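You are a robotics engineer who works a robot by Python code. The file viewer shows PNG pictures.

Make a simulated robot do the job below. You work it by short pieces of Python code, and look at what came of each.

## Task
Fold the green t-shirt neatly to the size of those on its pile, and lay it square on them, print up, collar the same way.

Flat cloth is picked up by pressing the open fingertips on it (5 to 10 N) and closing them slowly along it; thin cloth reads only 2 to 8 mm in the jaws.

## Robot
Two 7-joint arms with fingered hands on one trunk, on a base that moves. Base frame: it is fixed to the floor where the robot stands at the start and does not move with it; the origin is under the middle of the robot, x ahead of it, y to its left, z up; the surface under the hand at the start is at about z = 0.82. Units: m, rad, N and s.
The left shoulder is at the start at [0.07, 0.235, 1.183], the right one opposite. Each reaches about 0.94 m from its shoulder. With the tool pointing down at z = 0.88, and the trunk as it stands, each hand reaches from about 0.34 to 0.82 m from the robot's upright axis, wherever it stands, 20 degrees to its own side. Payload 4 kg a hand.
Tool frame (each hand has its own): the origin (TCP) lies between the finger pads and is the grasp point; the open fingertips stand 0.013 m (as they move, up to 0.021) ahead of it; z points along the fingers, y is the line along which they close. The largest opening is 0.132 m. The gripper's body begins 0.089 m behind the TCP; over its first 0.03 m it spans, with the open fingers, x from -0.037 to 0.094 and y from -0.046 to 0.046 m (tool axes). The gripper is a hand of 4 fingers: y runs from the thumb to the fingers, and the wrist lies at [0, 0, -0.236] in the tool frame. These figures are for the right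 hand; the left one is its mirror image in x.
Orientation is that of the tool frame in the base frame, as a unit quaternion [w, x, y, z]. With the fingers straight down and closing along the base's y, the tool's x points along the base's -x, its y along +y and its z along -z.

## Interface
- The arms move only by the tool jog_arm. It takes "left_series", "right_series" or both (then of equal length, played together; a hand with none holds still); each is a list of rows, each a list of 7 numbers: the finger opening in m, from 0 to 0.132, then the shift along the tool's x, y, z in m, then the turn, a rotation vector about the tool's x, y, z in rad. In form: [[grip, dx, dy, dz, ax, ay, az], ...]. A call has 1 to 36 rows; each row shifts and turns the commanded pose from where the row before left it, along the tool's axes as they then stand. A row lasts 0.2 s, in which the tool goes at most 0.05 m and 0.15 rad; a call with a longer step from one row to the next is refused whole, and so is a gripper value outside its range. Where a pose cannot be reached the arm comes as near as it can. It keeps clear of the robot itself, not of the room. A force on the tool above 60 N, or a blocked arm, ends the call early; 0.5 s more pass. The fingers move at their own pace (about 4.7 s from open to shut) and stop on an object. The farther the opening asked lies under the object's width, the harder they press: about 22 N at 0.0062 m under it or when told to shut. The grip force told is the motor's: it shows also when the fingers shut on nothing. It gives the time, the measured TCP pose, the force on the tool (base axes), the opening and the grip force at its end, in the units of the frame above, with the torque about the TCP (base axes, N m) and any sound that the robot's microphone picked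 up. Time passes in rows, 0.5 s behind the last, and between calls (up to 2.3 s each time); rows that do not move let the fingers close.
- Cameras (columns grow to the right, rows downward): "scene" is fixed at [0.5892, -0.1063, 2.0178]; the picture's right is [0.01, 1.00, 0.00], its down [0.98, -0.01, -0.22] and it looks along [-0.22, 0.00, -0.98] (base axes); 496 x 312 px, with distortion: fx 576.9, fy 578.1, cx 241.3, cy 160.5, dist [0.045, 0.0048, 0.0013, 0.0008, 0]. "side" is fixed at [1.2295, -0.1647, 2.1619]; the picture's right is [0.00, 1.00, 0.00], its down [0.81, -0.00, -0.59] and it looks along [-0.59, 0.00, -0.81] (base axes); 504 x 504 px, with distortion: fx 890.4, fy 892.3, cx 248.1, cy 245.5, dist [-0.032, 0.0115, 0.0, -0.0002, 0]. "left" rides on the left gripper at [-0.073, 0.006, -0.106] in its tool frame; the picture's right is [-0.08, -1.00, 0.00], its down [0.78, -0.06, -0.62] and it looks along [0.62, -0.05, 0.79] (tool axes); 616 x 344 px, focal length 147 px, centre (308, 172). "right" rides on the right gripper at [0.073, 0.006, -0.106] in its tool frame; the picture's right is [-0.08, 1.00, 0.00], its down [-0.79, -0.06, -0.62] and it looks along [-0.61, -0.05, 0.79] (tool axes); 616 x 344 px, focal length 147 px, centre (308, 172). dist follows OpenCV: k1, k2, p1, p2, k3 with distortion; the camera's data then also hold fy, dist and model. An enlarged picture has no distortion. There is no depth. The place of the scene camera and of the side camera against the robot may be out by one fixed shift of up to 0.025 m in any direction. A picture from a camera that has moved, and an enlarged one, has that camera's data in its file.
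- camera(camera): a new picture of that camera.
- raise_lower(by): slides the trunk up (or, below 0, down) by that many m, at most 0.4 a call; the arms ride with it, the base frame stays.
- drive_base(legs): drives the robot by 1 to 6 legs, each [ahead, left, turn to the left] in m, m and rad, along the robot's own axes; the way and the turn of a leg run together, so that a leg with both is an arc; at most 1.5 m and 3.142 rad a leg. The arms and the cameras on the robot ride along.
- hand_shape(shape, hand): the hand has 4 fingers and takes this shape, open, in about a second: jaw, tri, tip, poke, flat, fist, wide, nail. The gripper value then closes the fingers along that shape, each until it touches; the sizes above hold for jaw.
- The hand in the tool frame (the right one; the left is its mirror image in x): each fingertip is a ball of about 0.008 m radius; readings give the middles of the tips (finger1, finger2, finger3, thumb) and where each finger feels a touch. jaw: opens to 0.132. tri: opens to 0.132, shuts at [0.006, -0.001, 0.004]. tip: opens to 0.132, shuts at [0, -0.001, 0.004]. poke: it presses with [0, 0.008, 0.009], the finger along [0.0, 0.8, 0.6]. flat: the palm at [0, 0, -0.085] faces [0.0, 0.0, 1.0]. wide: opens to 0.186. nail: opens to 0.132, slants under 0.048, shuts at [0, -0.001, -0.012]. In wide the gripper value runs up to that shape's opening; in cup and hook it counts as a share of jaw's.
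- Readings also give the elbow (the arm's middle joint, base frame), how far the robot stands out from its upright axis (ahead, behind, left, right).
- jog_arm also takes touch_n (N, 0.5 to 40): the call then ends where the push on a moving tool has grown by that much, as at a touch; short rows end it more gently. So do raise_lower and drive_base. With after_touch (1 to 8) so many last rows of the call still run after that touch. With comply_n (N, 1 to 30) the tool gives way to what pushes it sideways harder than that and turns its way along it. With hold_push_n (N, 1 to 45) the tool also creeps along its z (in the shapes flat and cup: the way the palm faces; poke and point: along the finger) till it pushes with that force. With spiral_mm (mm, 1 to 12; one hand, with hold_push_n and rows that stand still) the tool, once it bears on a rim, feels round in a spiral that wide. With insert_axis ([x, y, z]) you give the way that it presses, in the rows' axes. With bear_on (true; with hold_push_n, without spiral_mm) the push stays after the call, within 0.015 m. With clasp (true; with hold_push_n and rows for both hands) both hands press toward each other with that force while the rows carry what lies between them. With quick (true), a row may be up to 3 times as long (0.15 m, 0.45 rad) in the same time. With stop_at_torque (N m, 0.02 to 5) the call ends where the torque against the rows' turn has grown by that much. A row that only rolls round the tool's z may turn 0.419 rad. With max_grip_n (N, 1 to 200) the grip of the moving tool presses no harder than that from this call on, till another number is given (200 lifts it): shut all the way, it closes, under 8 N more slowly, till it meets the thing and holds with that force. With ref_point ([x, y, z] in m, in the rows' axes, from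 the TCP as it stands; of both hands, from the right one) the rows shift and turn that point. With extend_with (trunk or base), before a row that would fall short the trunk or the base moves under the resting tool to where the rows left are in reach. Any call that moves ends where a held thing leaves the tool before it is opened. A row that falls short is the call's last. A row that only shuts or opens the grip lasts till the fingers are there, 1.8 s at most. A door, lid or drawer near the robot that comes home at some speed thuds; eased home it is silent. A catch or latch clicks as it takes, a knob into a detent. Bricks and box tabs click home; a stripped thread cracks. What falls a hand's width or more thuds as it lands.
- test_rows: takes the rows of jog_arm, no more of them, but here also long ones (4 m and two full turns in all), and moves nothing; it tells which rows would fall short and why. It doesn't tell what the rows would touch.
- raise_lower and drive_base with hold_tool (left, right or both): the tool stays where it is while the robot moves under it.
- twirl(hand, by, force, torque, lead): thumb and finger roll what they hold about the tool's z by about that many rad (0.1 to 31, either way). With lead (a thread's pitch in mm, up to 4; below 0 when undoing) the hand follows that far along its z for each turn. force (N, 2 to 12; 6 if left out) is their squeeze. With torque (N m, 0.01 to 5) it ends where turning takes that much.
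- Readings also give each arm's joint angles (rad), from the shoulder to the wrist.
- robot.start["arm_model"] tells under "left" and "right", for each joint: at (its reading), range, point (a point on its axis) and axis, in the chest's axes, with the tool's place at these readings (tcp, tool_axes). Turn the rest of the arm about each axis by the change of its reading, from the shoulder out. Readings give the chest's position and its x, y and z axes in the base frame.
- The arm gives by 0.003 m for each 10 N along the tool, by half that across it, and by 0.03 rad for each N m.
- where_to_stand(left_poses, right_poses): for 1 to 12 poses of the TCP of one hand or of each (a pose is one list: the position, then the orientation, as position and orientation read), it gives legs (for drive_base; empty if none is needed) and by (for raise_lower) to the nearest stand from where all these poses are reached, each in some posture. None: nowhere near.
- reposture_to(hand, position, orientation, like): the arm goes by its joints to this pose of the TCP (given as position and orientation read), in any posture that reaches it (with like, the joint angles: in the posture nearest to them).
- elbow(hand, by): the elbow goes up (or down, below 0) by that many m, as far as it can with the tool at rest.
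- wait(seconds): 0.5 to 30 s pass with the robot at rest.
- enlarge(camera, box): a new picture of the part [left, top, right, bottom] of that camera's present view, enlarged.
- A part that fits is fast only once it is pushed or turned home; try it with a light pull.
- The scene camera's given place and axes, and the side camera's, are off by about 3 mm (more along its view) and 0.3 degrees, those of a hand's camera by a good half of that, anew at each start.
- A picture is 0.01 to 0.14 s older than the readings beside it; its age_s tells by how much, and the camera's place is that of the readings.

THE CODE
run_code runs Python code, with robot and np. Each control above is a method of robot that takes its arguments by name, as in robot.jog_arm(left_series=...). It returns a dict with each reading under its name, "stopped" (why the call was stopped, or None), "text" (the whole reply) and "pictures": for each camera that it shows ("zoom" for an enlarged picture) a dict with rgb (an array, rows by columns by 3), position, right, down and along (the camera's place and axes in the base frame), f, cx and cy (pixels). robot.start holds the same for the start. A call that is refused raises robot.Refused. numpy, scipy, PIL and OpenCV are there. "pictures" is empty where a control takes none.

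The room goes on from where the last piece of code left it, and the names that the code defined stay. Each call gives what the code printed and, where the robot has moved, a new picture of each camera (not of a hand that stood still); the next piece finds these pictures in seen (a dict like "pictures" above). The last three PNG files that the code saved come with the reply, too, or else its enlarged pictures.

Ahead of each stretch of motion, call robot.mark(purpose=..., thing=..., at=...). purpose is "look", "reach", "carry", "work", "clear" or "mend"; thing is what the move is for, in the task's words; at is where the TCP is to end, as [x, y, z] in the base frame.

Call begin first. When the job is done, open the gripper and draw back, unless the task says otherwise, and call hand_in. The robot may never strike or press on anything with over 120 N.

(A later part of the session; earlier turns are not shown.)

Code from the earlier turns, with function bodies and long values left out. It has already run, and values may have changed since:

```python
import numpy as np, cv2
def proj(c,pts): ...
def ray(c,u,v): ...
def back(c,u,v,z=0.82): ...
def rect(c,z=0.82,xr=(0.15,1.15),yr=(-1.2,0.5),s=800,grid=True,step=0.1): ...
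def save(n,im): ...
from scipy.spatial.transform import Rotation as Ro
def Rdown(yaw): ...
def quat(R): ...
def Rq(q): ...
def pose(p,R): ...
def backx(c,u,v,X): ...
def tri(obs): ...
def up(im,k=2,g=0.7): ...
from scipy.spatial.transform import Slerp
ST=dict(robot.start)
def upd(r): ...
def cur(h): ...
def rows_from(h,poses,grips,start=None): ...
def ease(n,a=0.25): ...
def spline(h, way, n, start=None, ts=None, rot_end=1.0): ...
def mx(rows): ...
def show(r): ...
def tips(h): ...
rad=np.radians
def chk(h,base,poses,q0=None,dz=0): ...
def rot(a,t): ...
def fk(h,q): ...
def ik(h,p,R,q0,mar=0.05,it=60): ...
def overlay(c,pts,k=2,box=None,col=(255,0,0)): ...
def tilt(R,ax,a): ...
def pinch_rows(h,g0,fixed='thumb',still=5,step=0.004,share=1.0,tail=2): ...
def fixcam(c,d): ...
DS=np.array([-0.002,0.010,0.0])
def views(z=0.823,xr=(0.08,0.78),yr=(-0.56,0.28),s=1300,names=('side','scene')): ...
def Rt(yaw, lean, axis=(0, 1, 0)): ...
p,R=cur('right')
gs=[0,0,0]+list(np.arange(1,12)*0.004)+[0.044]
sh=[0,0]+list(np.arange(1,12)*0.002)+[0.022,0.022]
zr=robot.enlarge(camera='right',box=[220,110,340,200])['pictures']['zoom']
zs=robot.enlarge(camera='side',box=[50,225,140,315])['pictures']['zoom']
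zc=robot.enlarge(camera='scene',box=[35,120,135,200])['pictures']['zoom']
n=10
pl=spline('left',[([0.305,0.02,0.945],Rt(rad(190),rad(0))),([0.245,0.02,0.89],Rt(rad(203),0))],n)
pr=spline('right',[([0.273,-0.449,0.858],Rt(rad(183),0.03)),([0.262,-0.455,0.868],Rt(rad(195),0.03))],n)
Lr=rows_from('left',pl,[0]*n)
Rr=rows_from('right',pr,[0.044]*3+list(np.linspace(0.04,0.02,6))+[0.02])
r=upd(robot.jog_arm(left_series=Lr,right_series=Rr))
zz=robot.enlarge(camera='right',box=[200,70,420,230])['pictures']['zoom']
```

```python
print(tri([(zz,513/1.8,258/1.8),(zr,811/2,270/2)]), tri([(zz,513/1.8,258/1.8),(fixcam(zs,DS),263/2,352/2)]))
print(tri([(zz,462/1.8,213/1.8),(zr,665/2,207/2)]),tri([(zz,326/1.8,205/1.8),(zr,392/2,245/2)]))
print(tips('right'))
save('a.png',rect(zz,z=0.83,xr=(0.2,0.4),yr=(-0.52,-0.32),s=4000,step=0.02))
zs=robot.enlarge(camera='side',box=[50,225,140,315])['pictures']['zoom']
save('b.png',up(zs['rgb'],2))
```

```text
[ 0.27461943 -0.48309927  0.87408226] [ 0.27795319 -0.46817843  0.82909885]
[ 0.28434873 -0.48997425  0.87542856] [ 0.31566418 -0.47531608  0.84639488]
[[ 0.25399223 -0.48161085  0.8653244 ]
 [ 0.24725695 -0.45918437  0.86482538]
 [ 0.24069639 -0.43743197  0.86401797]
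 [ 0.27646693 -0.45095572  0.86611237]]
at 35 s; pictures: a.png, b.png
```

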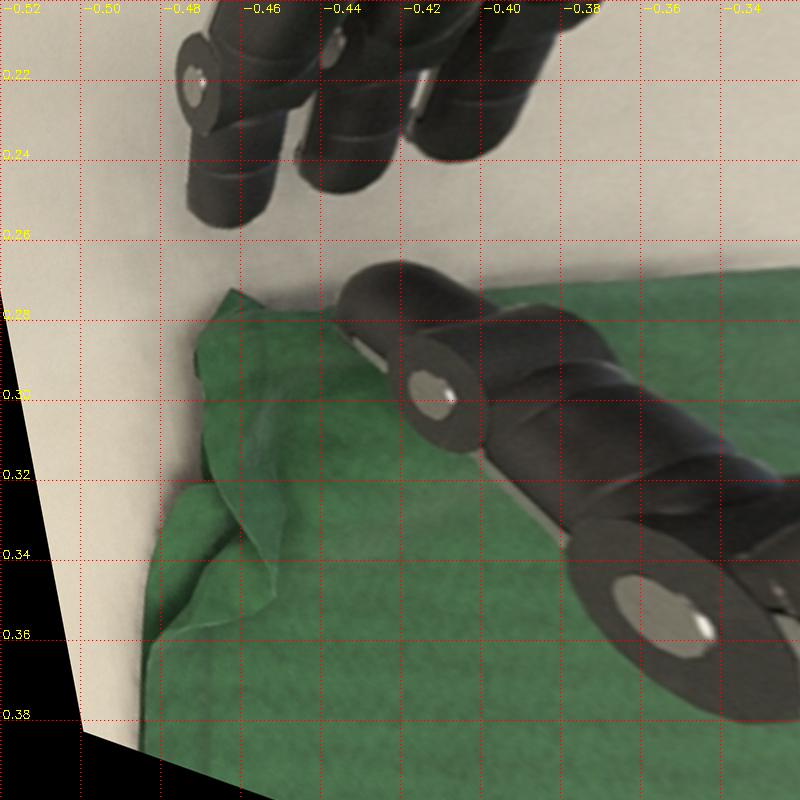

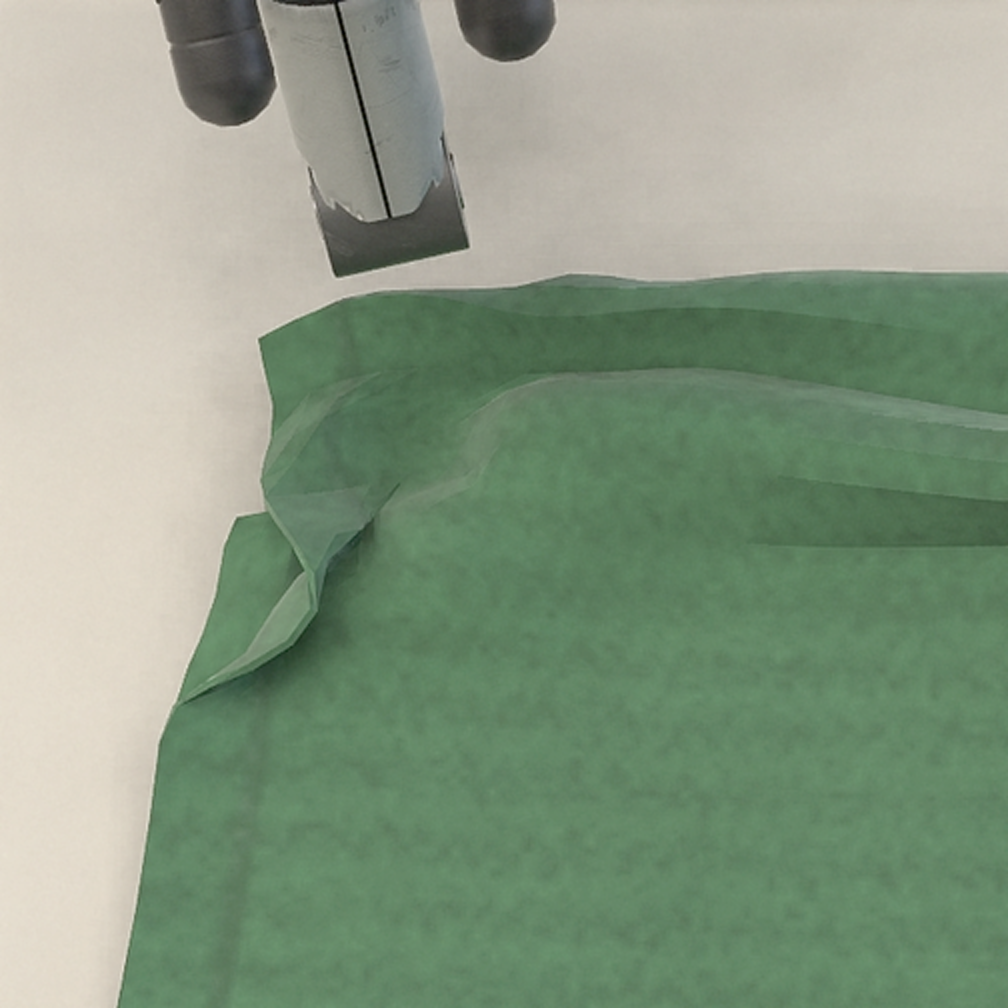

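```python
yw=rad(197); d=np.array([np.cos(yw),np.sin(yw),0]); th=np.array([0.293,-0.452,0]); c=th+d*0.02
pr=spline('right',[(np.r_[c[:2],0.858],Rdown(yw)),(np.r_[c[:2],0.842],Rdown(yw))],6)
r=upd(robot.jog_arm(right_series=rows_from('right',pr,[0.02]*6))); show(r); print(tips('right'))
r=upd(robot.jog_arm(right_series=pinch_rows('right',0.02,fixed=None,still=6,tail=2),hold_push_n=6)); show(r); print(r['right_fingertips'])
zz=robot.enlarge(camera='right',box=[230,100,390,210])['pictures']['zoom']
save('a.png',up(zz['rgb'],1.8))
```

```text
t 37.0 stopped None
left [0.245, 0.02, 0.8902] yaw -157.2 z [ 0. -0. -1.] F [-0.2, 0.2, -0.1] w 0.0 g 22.2 q [2.011, 0.468, -1.991, 2.26, -1.162, 0.168, 0.574]
right [0.2736, -0.4572, 0.842] yaw -163.3 z [-0.002 -0.003 -1.   ] F [-0.2, 0.1, 0.3] w 0.0208 g 0.1 q [2.108, 1.19, -2.323, 2.105, -1.265, 0.04, -1.014]
base [-0.1419, -0.0776, -0.001] chest [-0.1407, -0.0821, 1.1834]
[[ 0.26346116 -0.48404949  0.83711035]
 [ 0.25552989 -0.4621034   0.83665886]
 [ 0.24975664 -0.44107332  0.83760517]
 [ 0.29331579 -0.45161715  0.83843496]]
t 41.1 stopped None
left [0.2449, 0.0204, 0.8901] yaw -157.2 z [ 0. -0. -1.] F [-0.1, 0.1, -0.1] w 0.0 g 22.1 q [2.011, 0.468, -1.991, 2.26, -1.161, 0.168, 0.574]
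right [0.2741, -0.4571, 0.8378] yaw -163.3 z [ 0.002 -0.001 -1.   ] F [1.4, 1.1, 5.8] w 0.005 g 21.6 q [2.094, 1.189, -2.323, 2.1, -1.253, 0.03, -1.018]
base [-0.1419, -0.0775, -0.001] chest [-0.1408, -0.0814, 1.1836]
[[0.0232, 0.002, 0.0013], [0.0005, 0.0119, 0.0048], [-0.0222, 0.0016, 0.0011], [-0.0006, -0.0059, 0.0002]]
at 41 s; pictures: scene, right, side, a.png
```

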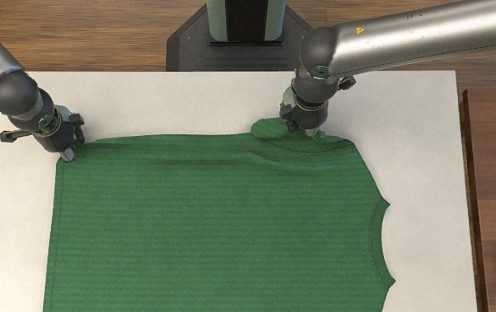

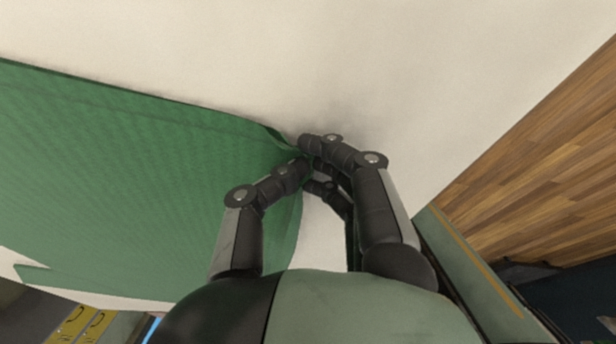

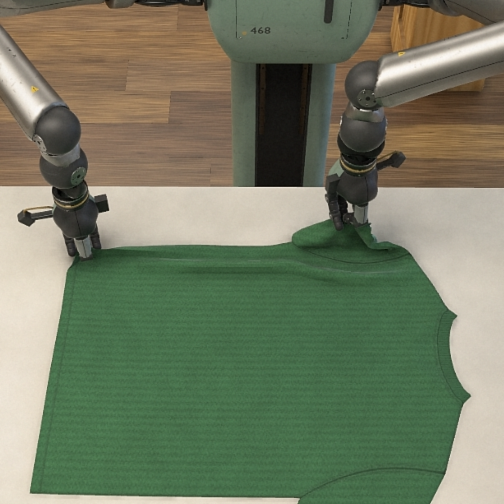

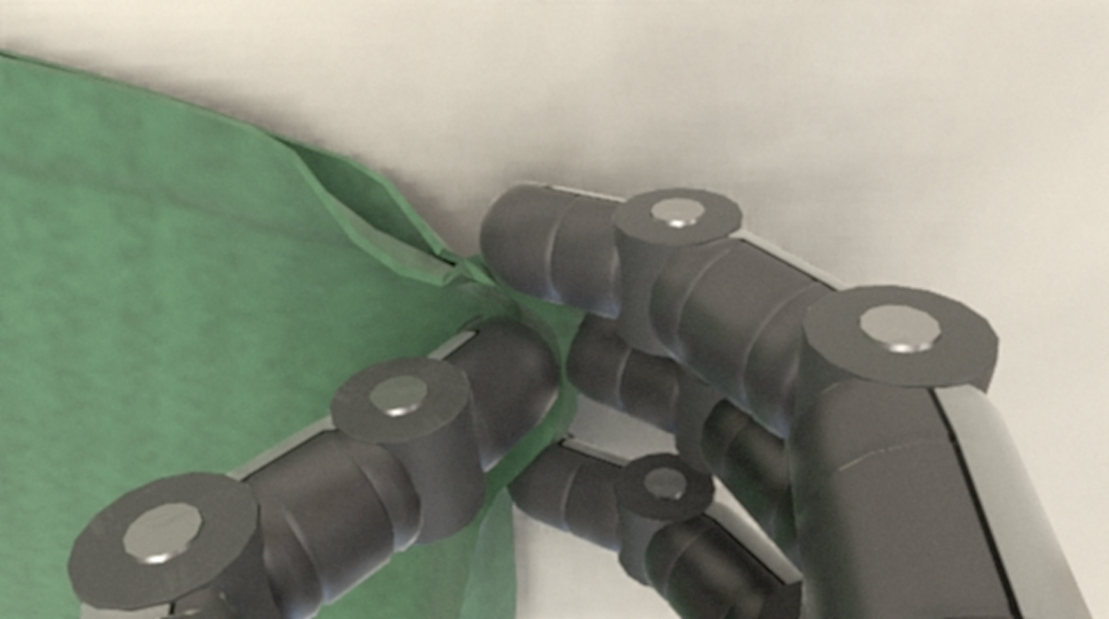

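```python
n=20; ts=np.array([0,0.22,0.5,0.76,1])
pl=spline('left',[([0.275,0.03,0.922],Rt(rad(196),0)),([0.335,0.04,0.952],Rt(rad(180),rad(4))),([0.398,0.045,0.922],Rt(rad(166),rad(8))),([0.438,0.047,0.862],Rt(rad(155),rad(12)))],n,ts=ts)
pr=spline('right',[([0.283,-0.46,0.864],Rt(rad(192),0)),([0.322,-0.462,0.887],Rt(rad(180),rad(6))),([0.352,-0.462,0.879],Rt(rad(172),rad(12))),([0.368,-0.462,0.86],Rt(rad(166),rad(18)))],n,ts=ts)
Lr=rows_from('left',pl,[0]*n); Rr=rows_from('right',pr,[0]*n); print(mx(Lr),mx(Rr))
robot.mark(purpose='work',thing='green t-shirt, fold the near side in',at=[0.445,0.047,0.85])
r=upd(robot.jog_arm(left_series=Lr,right_series=Rr)); show(r)
views()
zz=robot.enlarge(camera='right',box=[200,70,420,230])['pictures']['zoom']
save('a.png',up(zz['rgb'],1.8))
```

```text
(np.float64(0.0194), np.float64(0.069)) (np.float64(0.0124), np.float64(0.056))
t 45.6 stopped None
left [0.4378, 0.0472, 0.8615] yaw 154.7 z [-0.201 -0.003 -0.98 ] F [-0.2, -0.9, 0.2] w 0.0 g 22.2 q [1.895, 0.197, -2.265, 1.278, -1.157, 0.656, -0.965]
right [0.3678, -0.4623, 0.8578] yaw 165.8 z [-0.308 -0.001 -0.951] F [0.4, 1.4, -0.1] w 0.0 g 21.8 q [1.944, 0.695, -2.351, 1.396, -1.372, 0.546, -0.784]
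base [-0.1419, -0.0775, -0.001] chest [-0.1393, -0.0819, 1.1835]
at 46 s; pictures: scene, right, left, side, v_side.png, v_scene.png, a.png
```

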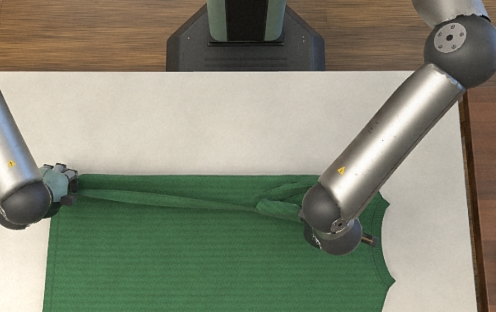

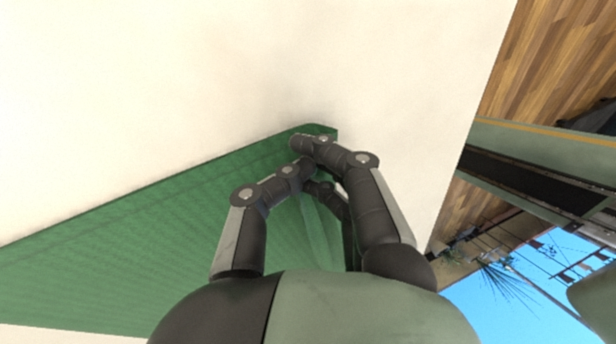

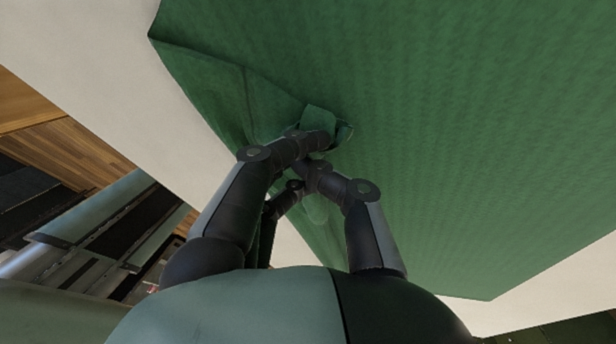

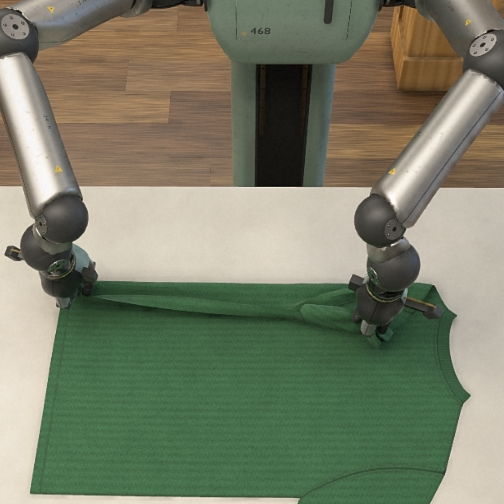

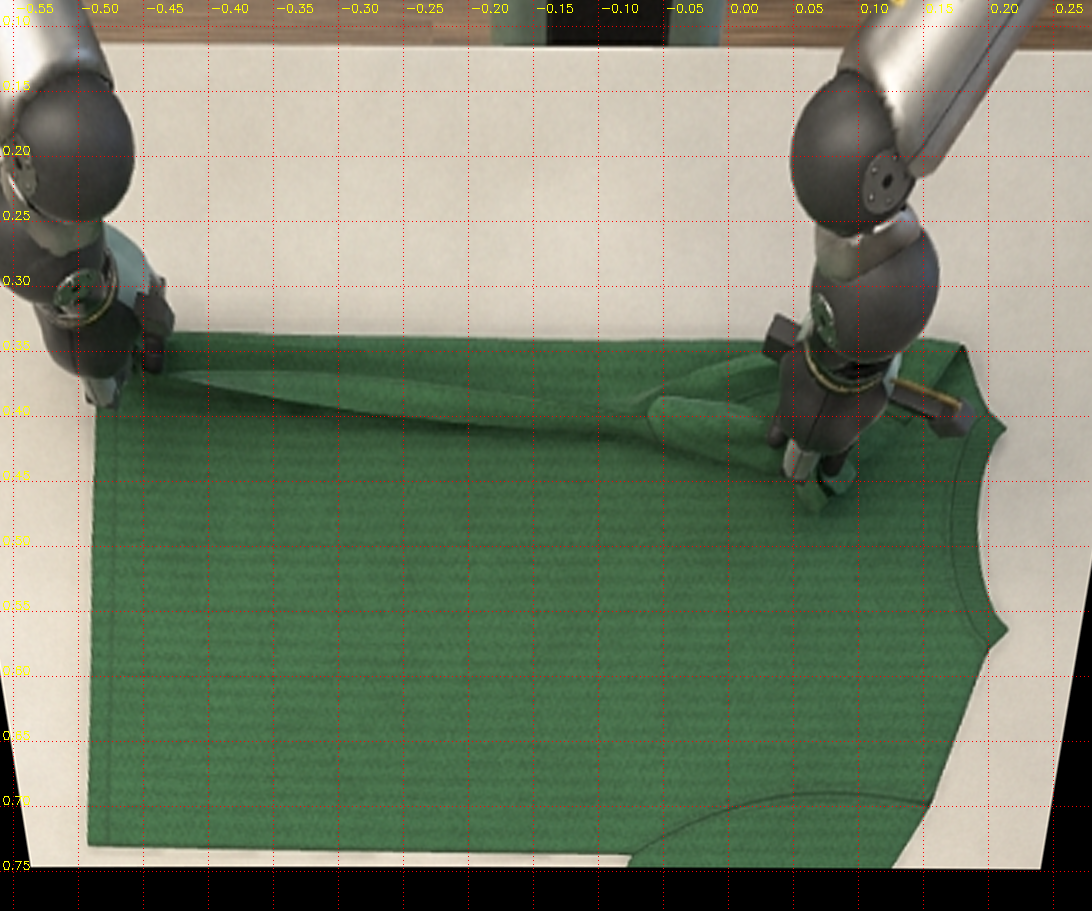

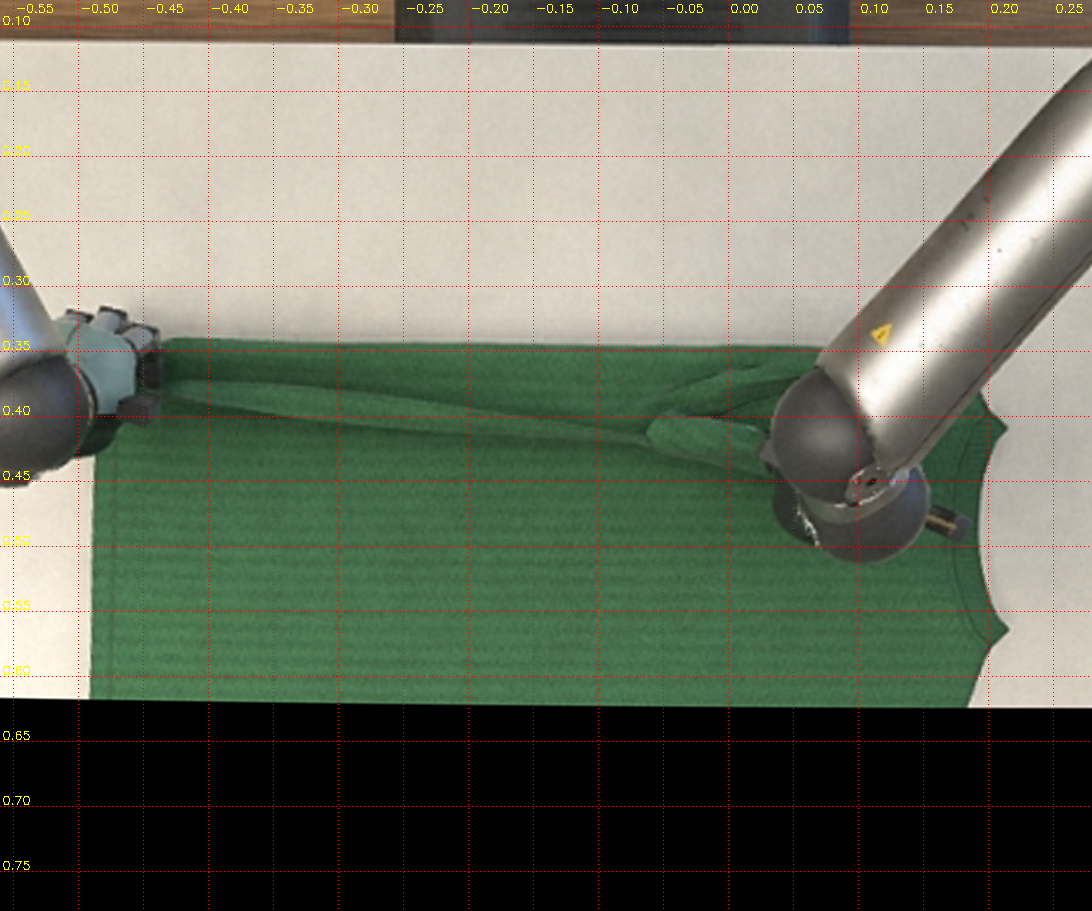

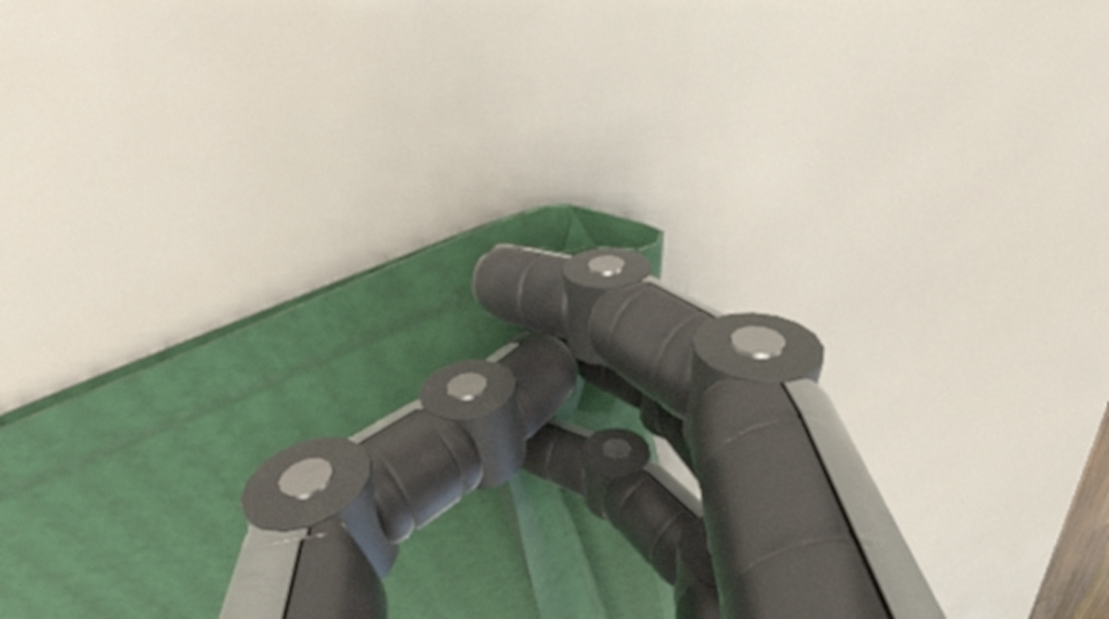

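```python
def seq(h,keys):
    # keys: list of (p,R,grip,nrows), linear pieces
    p,R=cur(h); g=None; poses=[]; gs=[]
    for pn,Rn,gn,k in keys:
        pn=np.array(pn,float); sl=Slerp([0,1],Ro.from_matrix(np.array([R,Rn])))
        if g is None: g=gn
        for i in range(1,k+1):
            poses.append((p+(pn-p)*i/k,sl(i/k).as_matrix())); gs.append(g+(gn-g)*i/k)
        p,R,g=pn,Rn,gn
    return rows_from(h,poses,gs)
RL=Rt(rad(155),rad(14)); RR=Rt(rad(166),rad(22))
Lr=seq('left',[([0.449,0.047,0.846],RL,0,3),([0.465,0.04,0.852],RL,0.028,6),([0.49,0.03,0.875],RL,0.028,3),([0.50,0.03,0.94],Rt(rad(160),rad(0)),0.028,4)])
Rr=seq('right',[([0.381,-0.462,0.848],RR,0,3),([0.396,-0.465,0.855],RR,0.028,6),([0.42,-0.465,0.876],RR,0.028,3),([0.45,-0.465,0.94],Rt(rad(170),rad(0)),0.028,4)])
print(mx(Lr),mx(Rr))
robot.mark(purpose='clear',thing='green t-shirt, near flap',at=[0.50,0.03,0.94])
r=upd(robot.jog_arm(left_series=Lr,right_series=Rr)); show(r)
views()
zs=robot.enlarge(camera='side',box=[270,240,470,400])['pictures']['zoom']
save('a.png',up(zs['rgb'],2))
```

```text
(np.float64(0.0164), np.float64(0.065)) (np.float64(0.0177), np.float64(0.098))
t 49.3 stopped None
left [0.5003, 0.0298, 0.9401] yaw 160.0 z [-0.008  0.001 -1.   ] F [0.2, 0.2, -0.1] w 0.029 g 0.0 q [1.998, 0.154, -2.213, 1.182, -1.196, 0.606, -0.915]
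right [0.4499, -0.4649, 0.9398] yaw 169.8 z [-0.003 -0.005 -1.   ] F [0.0, 0.0, 0.0] w 0.0269 g 0.0 q [2.124, 0.731, -2.327, 1.415, -1.276, 0.449, -0.798]
base [-0.142, -0.0775, -0.001] chest [-0.1401, -0.0817, 1.1836]
at 49 s; pictures: scene, right, left, side, v_side.png, v_scene.png, a.png
```

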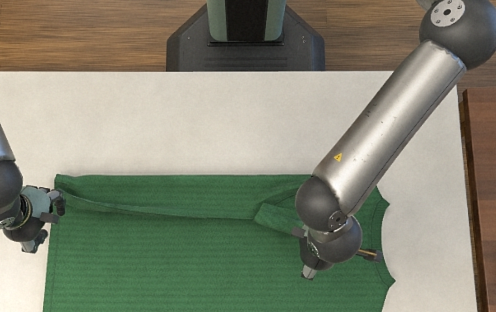

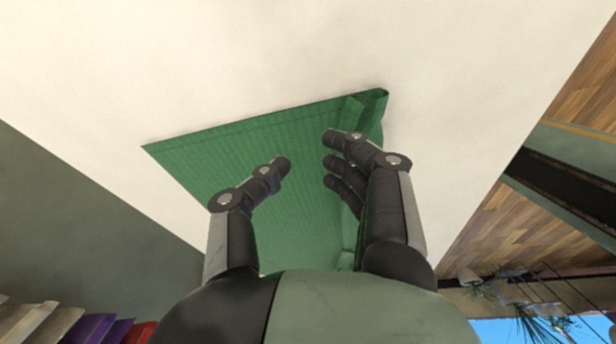

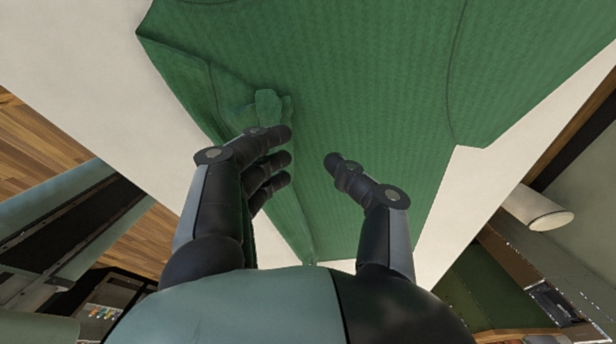

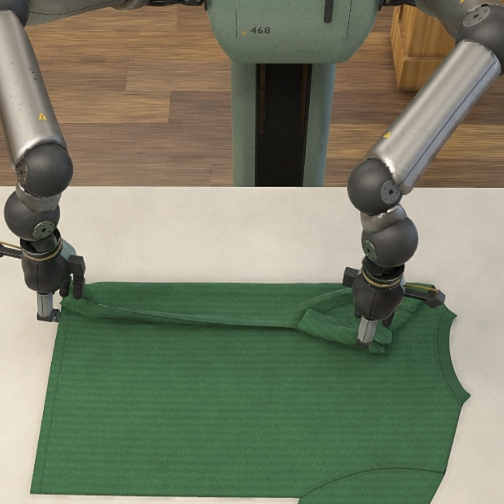

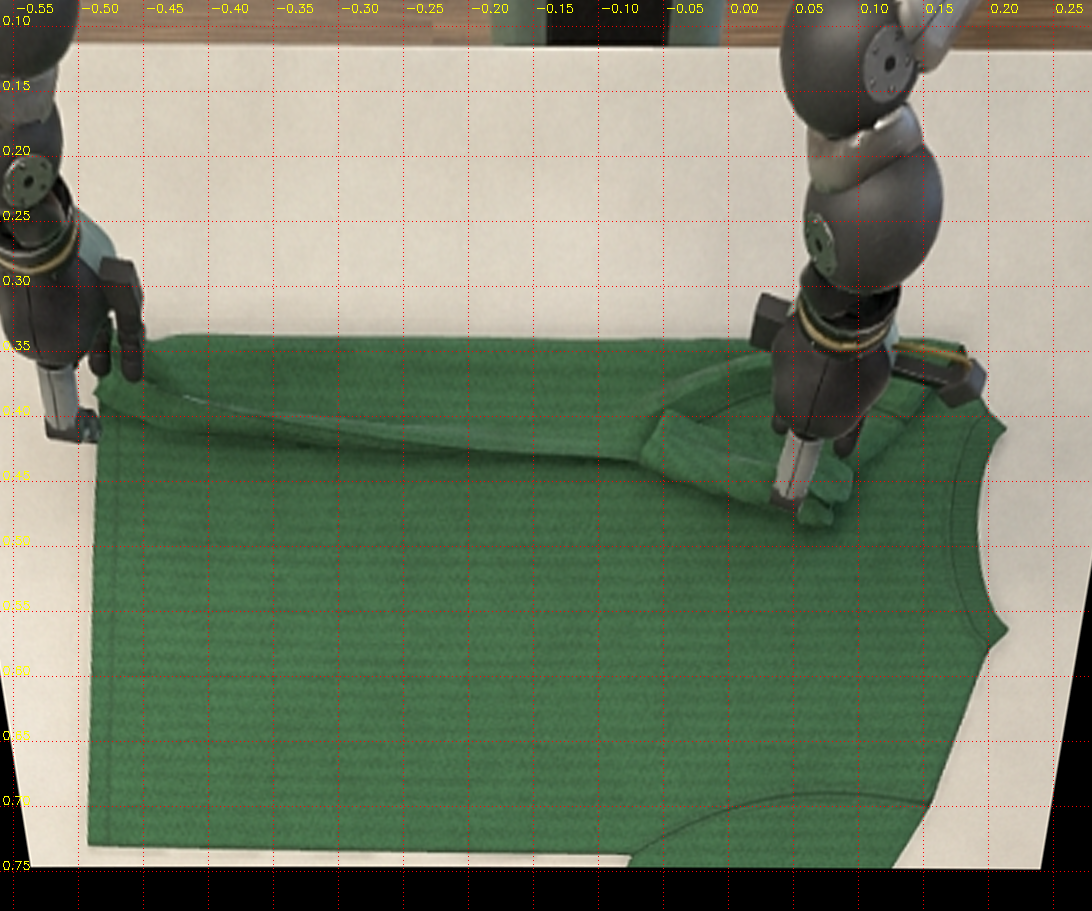

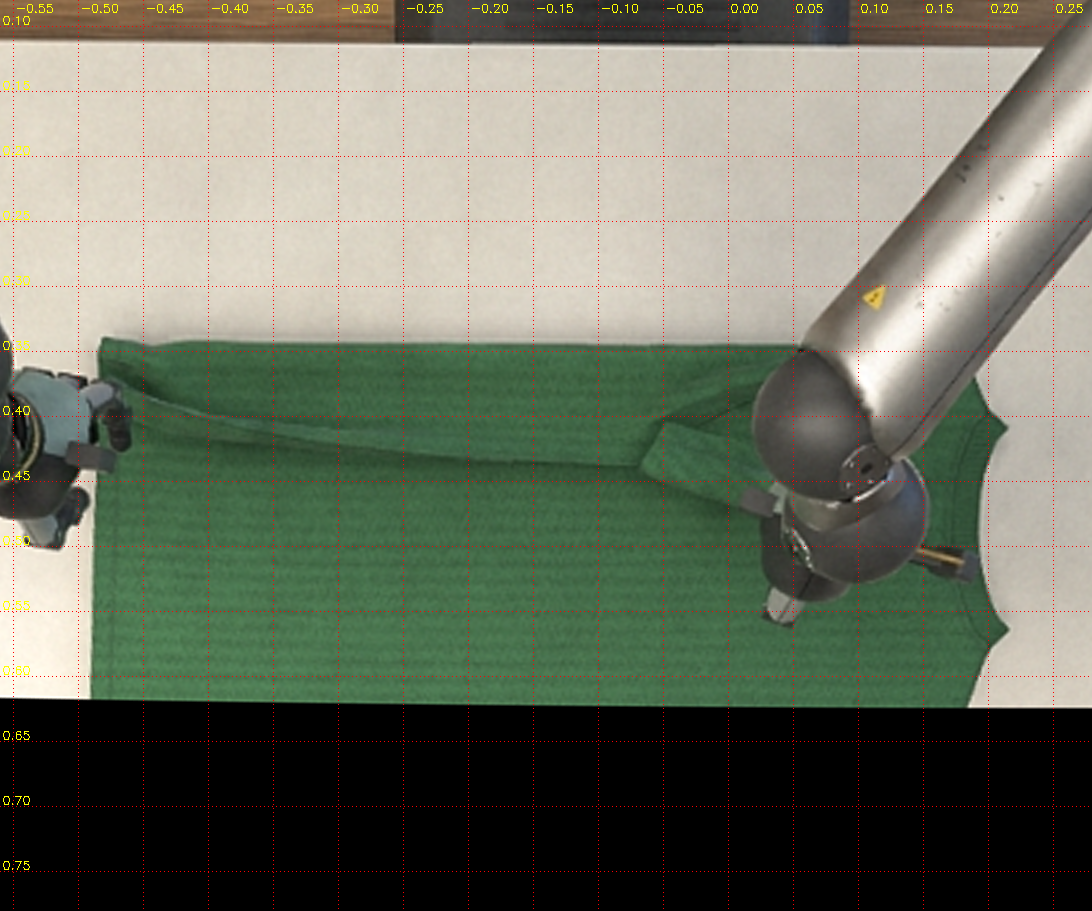

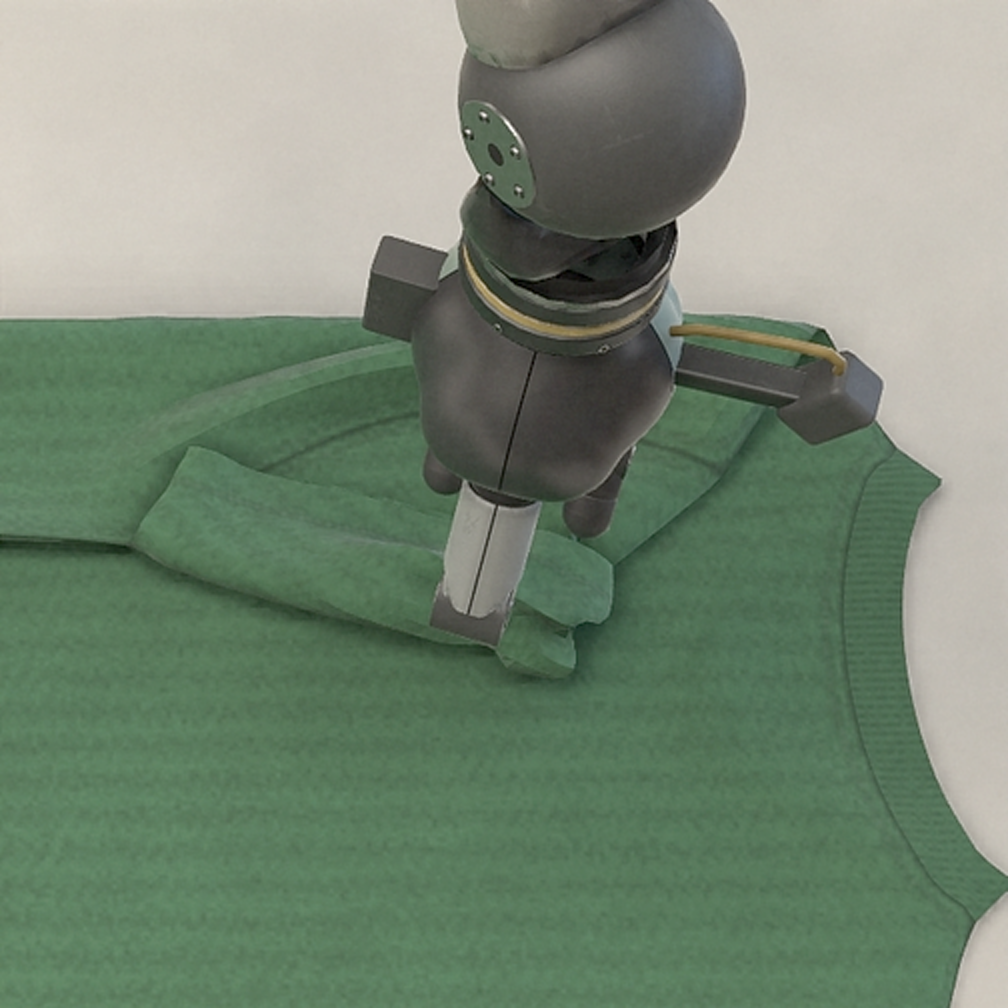

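```python
save('a.png',rect(seen['left'],z=0.824,xr=(0.3,0.92),yr=(-0.3,0.28),s=1400,step=0.05))
print('far hem',back(seen['right'],140,146,0.824),'near hem',back(seen['right'],387,92,0.828))
print('U',back(seen['left'],456,145,0.824),'B',back(seen['left'],484,148,0.824))
Lp=[([0.84,0.02,0.836],Rdown(rad(148))),([0.635,0.02,1.01],Rdown(rad(180))),([0.46,0.02,0.85],Rt(rad(205),rad(-14)))]
Rp=[([0.715,-0.46,0.84],Rdown(rad(170))),([0.57,-0.46,0.85],Rt(rad(190),rad(-20)))]
for b in [(0.10,-0.2),(0.12,-0.2),(0.14,-0.2),(0.12,-0.15),(0.14,-0.15)]:
    sh=np.array([-0.142-b[0],-0.0775-b[1],0])
    w=robot.where_to_stand(left_poses=[pose(np.array(p)+sh,R) for p,R in Lp],right_poses=[pose(np.array(p)+sh,R) for p,R in Rp])
    print(b,w['legs'],w['by'])
for b in [(0.10,-0.18,0),(0.13,-0.18,0)]:
    chk('left',b,Lp); chk('right',b,Rp)
```

```text
far hem [ 0.7330775  -0.49402326  0.824     ] near hem [ 0.34014465 -0.47499271  0.828     ]
U [ 0.72696324 -0.07746368  0.824     ] B [ 0.77432717 -0.09635293  0.824     ]
(0.1, -0.2) [[0.225, 0.0, 0.0]] 0.2
(0.12, -0.2) [[0.225, 0.075, 0.0]] 0.2
(0.14, -0.2) [[0.15, 0.0, 0.0]] 0.2
(0.12, -0.15) [[0.225, 0.075, 0.0]] 0.2
(0.14, -0.15) [[0.15, 0.0, 0.0]] 0.2
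left [0.84  0.02  0.836] err 0.0169 0.04 [ 1.7   0.04 -2.52  0.61 -0.97  0.83 -1.33] elbow [0.51 0.05 1.2 ]
left [0.635 0.02  1.01 ] err 0.0001 0.0 [ 2.19  0.58 -2.05  1.74 -1.38  0.48 -0.48] elbow [0.42 0.22 1.35]
left [0.46 0.02 0.85] err 0.0212 0.046 [ 1.68  0.83 -1.84  2.46 -1.42 -0.29  0.49] elbow [0.42 0.29 1.2 ]
right [ 0.715 -0.46   0.84 ] err 0.0 0.0 [ 1.87  0.54 -2.26  1.37 -1.1   0.36 -0.57] elbow [ 0.47 -0.57  1.26]
right [ 0.57 -0.46  0.85] err 0.0 0.0 [ 2.05  1.01 -2.3   2.29 -1.03 -0.34 -0.59] elbow [ 0.36 -0.7   1.26]
left [0.84  0.02  0.836] err 0.0001 0.0 [ 1.72  0.08 -2.43  0.69 -1.07  0.72 -1.39] elbow [0.54 0.07 1.21]
left [0.635 0.02  1.01 ] err 0.0001 0.0 [ 2.21  0.63 -2.03  1.87 -1.38  0.47 -0.4 ] elbow [0.44 0.24 1.35]
left [0.46 0.02 0.85] err 0.0401 0.089 [ 1.67  0.8  -1.85  2.46 -1.42 -0.28  0.52] elbow [0.46 0.28 1.2 ]
right [ 0.715 -0.46   0.84 ] err 0.0 0.0 [ 1.9   0.62 -2.24  1.52 -1.11  0.29 -0.51] elbow [ 0.48 -0.6   1.26]
right [ 0.57 -0.46  0.85] err 0.0 0.0 [ 2.05  1.06 -2.3   2.38 -1.07 -0.38 -0.55] elbow [ 0.37 -0.71  1.25]
at 49 s; pictures: scene, side, a.png
```

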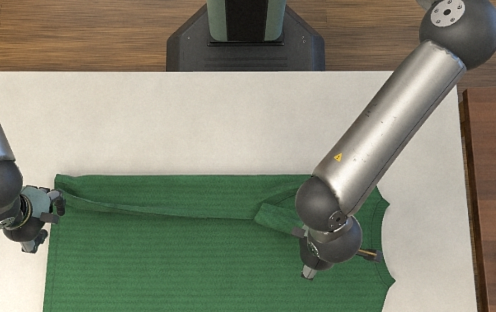

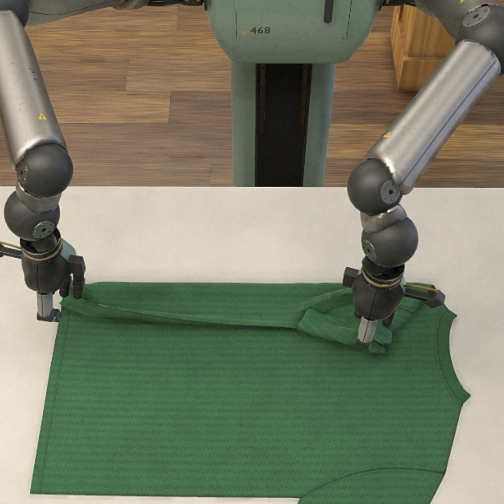

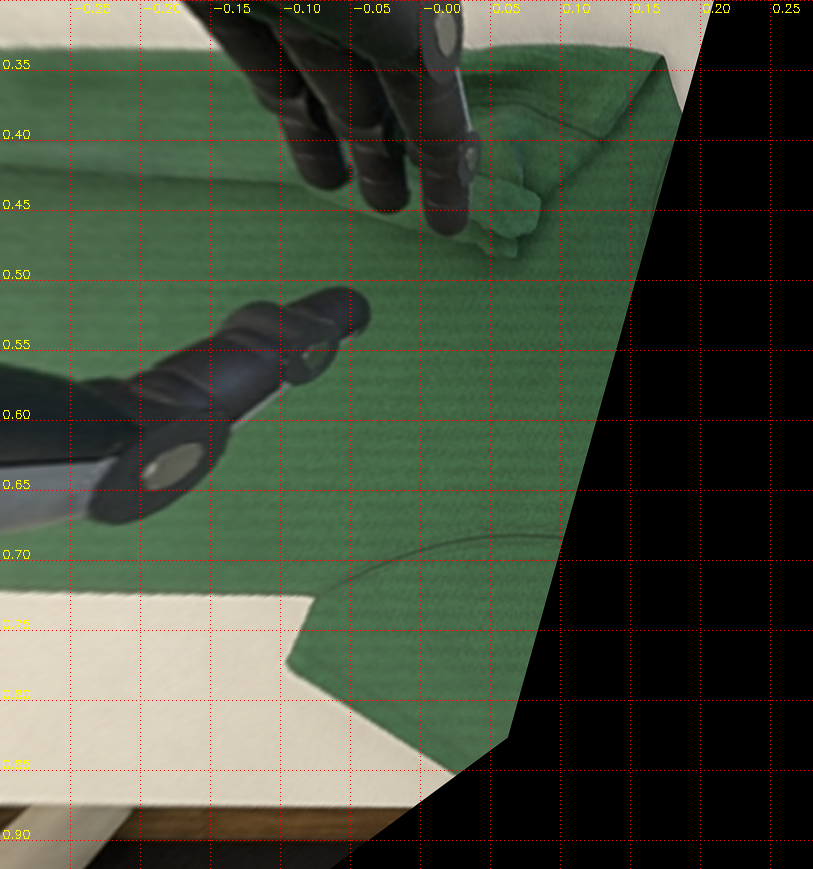

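```python
def score(h,base,poses,dz=0,q0=None,mar=0.06):
    q=np.array(ST[h+'_joint angles'] if q0 is None else q0); c,s=np.cos(base[2]),np.sin(base[2]); B=np.array([[c,-s,0],[s,c,0],[0,0,1]]); E=[];Q=[]
    for p,R in poses:
        pl=B.T@(np.array(p)-[base[0],base[1],1.183+dz])-[0.002,-0.004,0]
        q,e,a=ik(h,pl,B.T@R,q,mar=mar); E.append(e+a*0.1); Q.append(q)
    return np.array(E),np.array(Q)
Lp=[([0.825,-0.007,0.834],Rdown(rad(148))),([0.635,0.0,1.0],Rdown(rad(180))),([0.485,0.005,0.85],Rt(rad(205),rad(-8))),([0.46,0.005,0.87],Rt(rad(205),rad(0)))]
Rp=[([0.715,-0.46,0.84],Rdown(rad(170))),([0.57,-0.46,0.85],Rt(rad(190),rad(-20)))]
for dz in (0,0.06):
  for bx in (0.09,0.11,0.13):
    print(dz,bx,[ (by,np.round(score('left',(bx,by,0),Lp,dz)[0]*1000).astype(int).tolist()) for by in (-0.34,-0.28,-0.2,-0.14,-0.08)])
```

```text
0 0.09 [(-0.34, [25, 204, 271, 289]), (-0.28, [17, 0, 0, 0]), (-0.2, [18, 0, 0, 0]), (-0.14, [24, 0, 0, 0]), (-0.08, [36, 0, 0, 0])]
0 0.11 [(-0.34, [1, 0, 0, 0]), (-0.28, [0, 0, 0, 0]), (-0.2, [0, 0, 0, 0]), (-0.14, [0, 0, 0, 0]), (-0.08, [15, 0, 0, 0])]
0 0.13 [(-0.34, [0, 0, 0, 0]), (-0.28, [0, 0, 11, 10]), (-0.2, [0, 0, 14, 13]), (-0.14, [0, 0, 3, 3]), (-0.08, [0, 0, 0, 0])]
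0.06 0.09 [(-0.34, [29, 176, 240, 255]), (-0.28, [23, 185, 254, 269]), (-0.2, [24, 0, 0, 0]), (-0.14, [31, 0, 0, 0]), (-0.08, [44, 0, 0, 0])]
0.06 0.11 [(-0.34, [5, 194, 254, 269]), (-0.28, [0, 0, 0, 0]), (-0.2, [0, 0, 0, 0]), (-0.14, [7, 197, 269, 284]), (-0.08, [23, 0, 0, 0])]
0.06 0.13 [(-0.34, [0, 0, 0, 0]), (-0.28, [0, 0, 0, 0]), (-0.2, [0, 0, 0, 0]), (-0.14, [0, 0, 0, 0]), (-0.08, [0, 0, 0, 0])]
at 49 s; pictures: none, as the robot has not moved
```

```python
robot.mark(purpose='reach',thing='green t-shirt, far sleeve and far hem corner',at=[0.825,-0.007,0.835])
r=upd(robot.drive_base(legs=[[0.267,-0.0575,0.0]])); show(r); print(r['text'][:400])
cl=robot.camera(camera='left')['pictures']['left']; cr=robot.camera(camera='right')['pictures']['right']
save('a.png',rect(cl,z=0.823,xr=(0.6,0.92),yr=(-0.2,0.2),s=2400,step=0.02))
save('b.png',rect(cr,z=0.825,xr=(0.58,0.82),yr=(-0.56,-0.3),s=2400,step=0.02))
```

```text
t 52.0 stopped None
left [0.7701, -0.0296, 0.9391] yaw 159.9 z [-0.01  0.   -1.  ] F [0.2, 0.0, -0.3] w 0.029 g 0.0 q [1.998, 0.152, -2.215, 1.18, -1.197, 0.609, -0.916]
right [0.7192, -0.5241, 0.9385] yaw 169.7 z [-0.003 -0.003 -1.   ] F [0.1, 0.0, -0.2] w 0.0269 g 0.1 q [2.124, 0.733, -2.327, 1.417, -1.276, 0.449, -0.796]
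base [0.1244, -0.1367, 0.0] chest [0.1305, -0.1406, 1.1837]
time_s: 52.0
left_position: [0.7701, -0.0296, 0.9391]
left_orientation: [-0.004, -0.573, 0.82, 0.003]
left_wrist_force: [0.2, 0.0, -0.3]
left_torque: [-0.03, 0.04, 0.0]
left_gripper_width: 0.029
left_grasp_force: 0.0
left_shape: jaw
left_fingertips: [[-0.0225, 0.0215, 0.0053], [0.0, 0.0224, 0.0048], [0.0226, 0.0215, 0.005], [0.0001, -0.0245, 0.0032]]
left_joint angles: [1.998, 0.152, -2.215, 1.18,
at 52 s; pictures: scene, right, left, side, a.png, b.png
```

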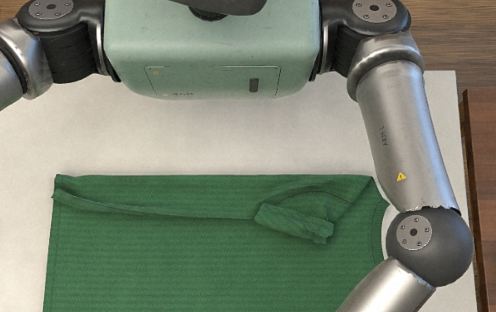

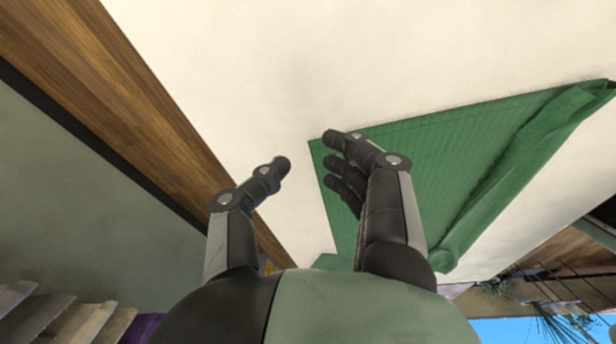

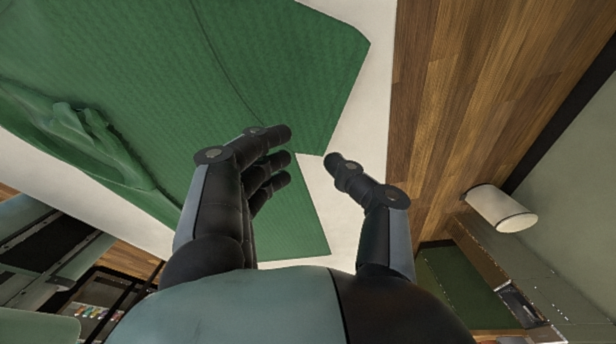

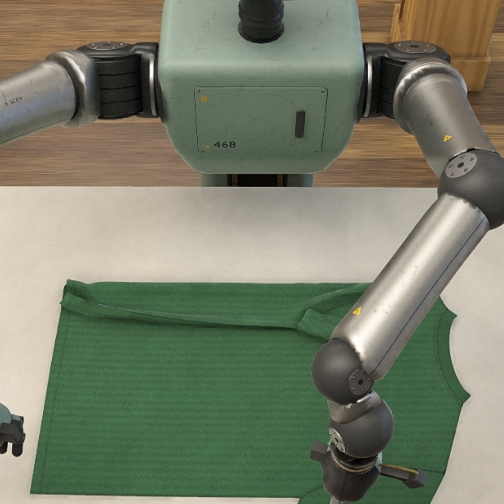

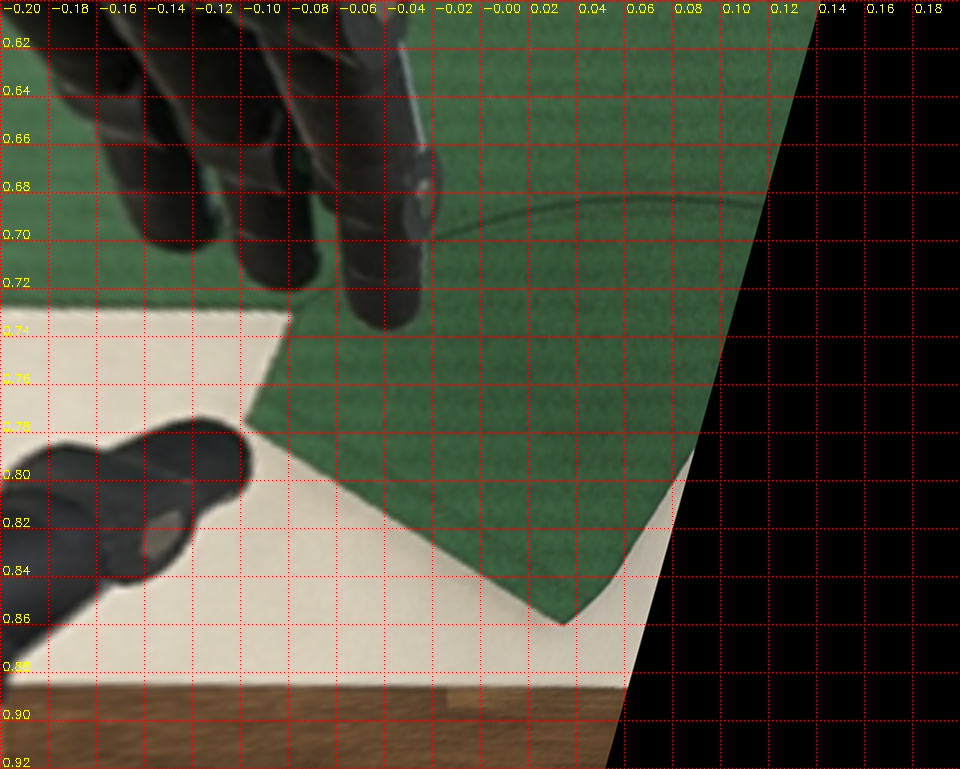

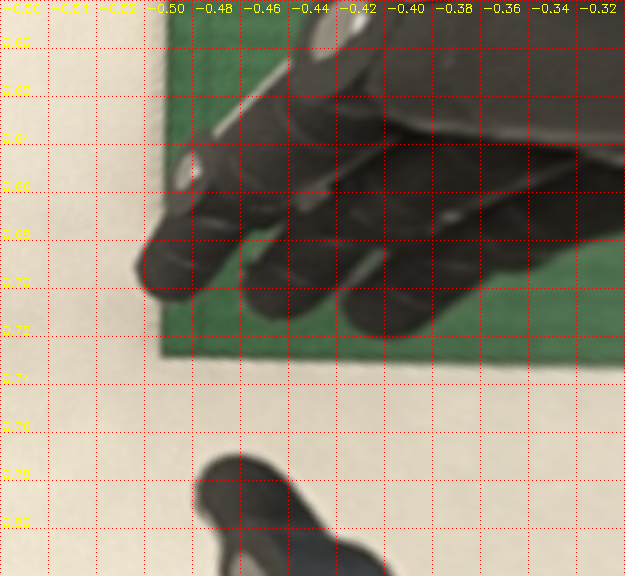

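```python
n=9
pl=spline('left',[([0.808,-0.014,0.885],Rdown(rad(151))),([0.8187,-0.010,0.846],Rdown(rad(148)))],n)
pr=spline('right',[([0.718,-0.473,0.885],Rdown(rad(178))),([0.718,-0.463,0.848],Rdown(rad(181)))],n)
g=[0.024]+[0.02]*(n-1)
Lr=rows_from('left',pl,g); Rr=rows_from('right',pr,g); print(mx(Lr),mx(Rr))
t=robot.test_rows(left_series=Lr,right_series=Rr)['text']; print(t)
def tipview():
    ims=[]
    for h in ('left','right'):
        c=robot.enlarge(camera=h,box=[240,95,380,215])['pictures']['zoom']
        t=tips(h); t0=t.copy(); t0[:,2]=0.824
        ims.append(overlay(c,t0,k=2,box=(100,0,520,344)))
    save('a.png',np.hstack(ims))
if t.startswith('every row'):
    r=upd(robot.jog_arm(left_series=Lr,right_series=Rr)); show(r); print(tips('left'),tips('right')); tipview()
```

```text
(np.float64(0.0176), np.float64(0.035)) (np.float64(0.0174), np.float64(0.031))
every row is in reach
left fingertips at the last pose, as now bent (base frame): [[0.811, 0.022, 0.841], [0.799, 0.002, 0.841], [0.787, -0.017, 0.841], [0.838, -0.022, 0.844]]
right fingertips at the last pose, as now bent (base frame): [[0.696, -0.486, 0.843], [0.696, -0.463, 0.843], [0.695, -0.44, 0.842], [0.742, -0.462, 0.844]]
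t 54.7 stopped None
left [0.8177, -0.0096, 0.8468] yaw 148.0 z [ 0.002  0.001 -1.   ] F [-0.1, 0.3, -0.1] w 0.0206 g 0.1 q [1.77, 0.056, -2.295, 0.843, -1.126, 0.606, -1.272]
right [0.7178, -0.4626, 0.8484] yaw -179.1 z [ 0.001  0.004 -1.   ] F [-0.2, 0.3, -0.1] w 0.0204 g 0.0 q [1.922, 0.689, -2.238, 1.484, -1.15, 0.302, -0.82]
base [0.1245, -0.1367, 0.0] chest [0.1297, -0.1405, 1.1815]
[[ 8.14442070e-01  1.93318901e-02  8.41922334e-01]
 [ 8.02317406e-01 -4.48066395e-04  8.41581963e-01]
 [ 7.90224145e-01 -1.94226169e-02  8.41442428e-01]
 [ 8.33457211e-01 -1.96768603e-02  8.43917780e-01]] [[ 0.69996248 -0.48545275  0.84187817]
 [ 0.69951622 -0.46336526  0.84387146]
 [ 0.69945187 -0.43986024  0.84317129]
 [ 0.73670509 -0.46249302  0.84532652]]
at 55 s; pictures: scene, right, left, side, a.png
```

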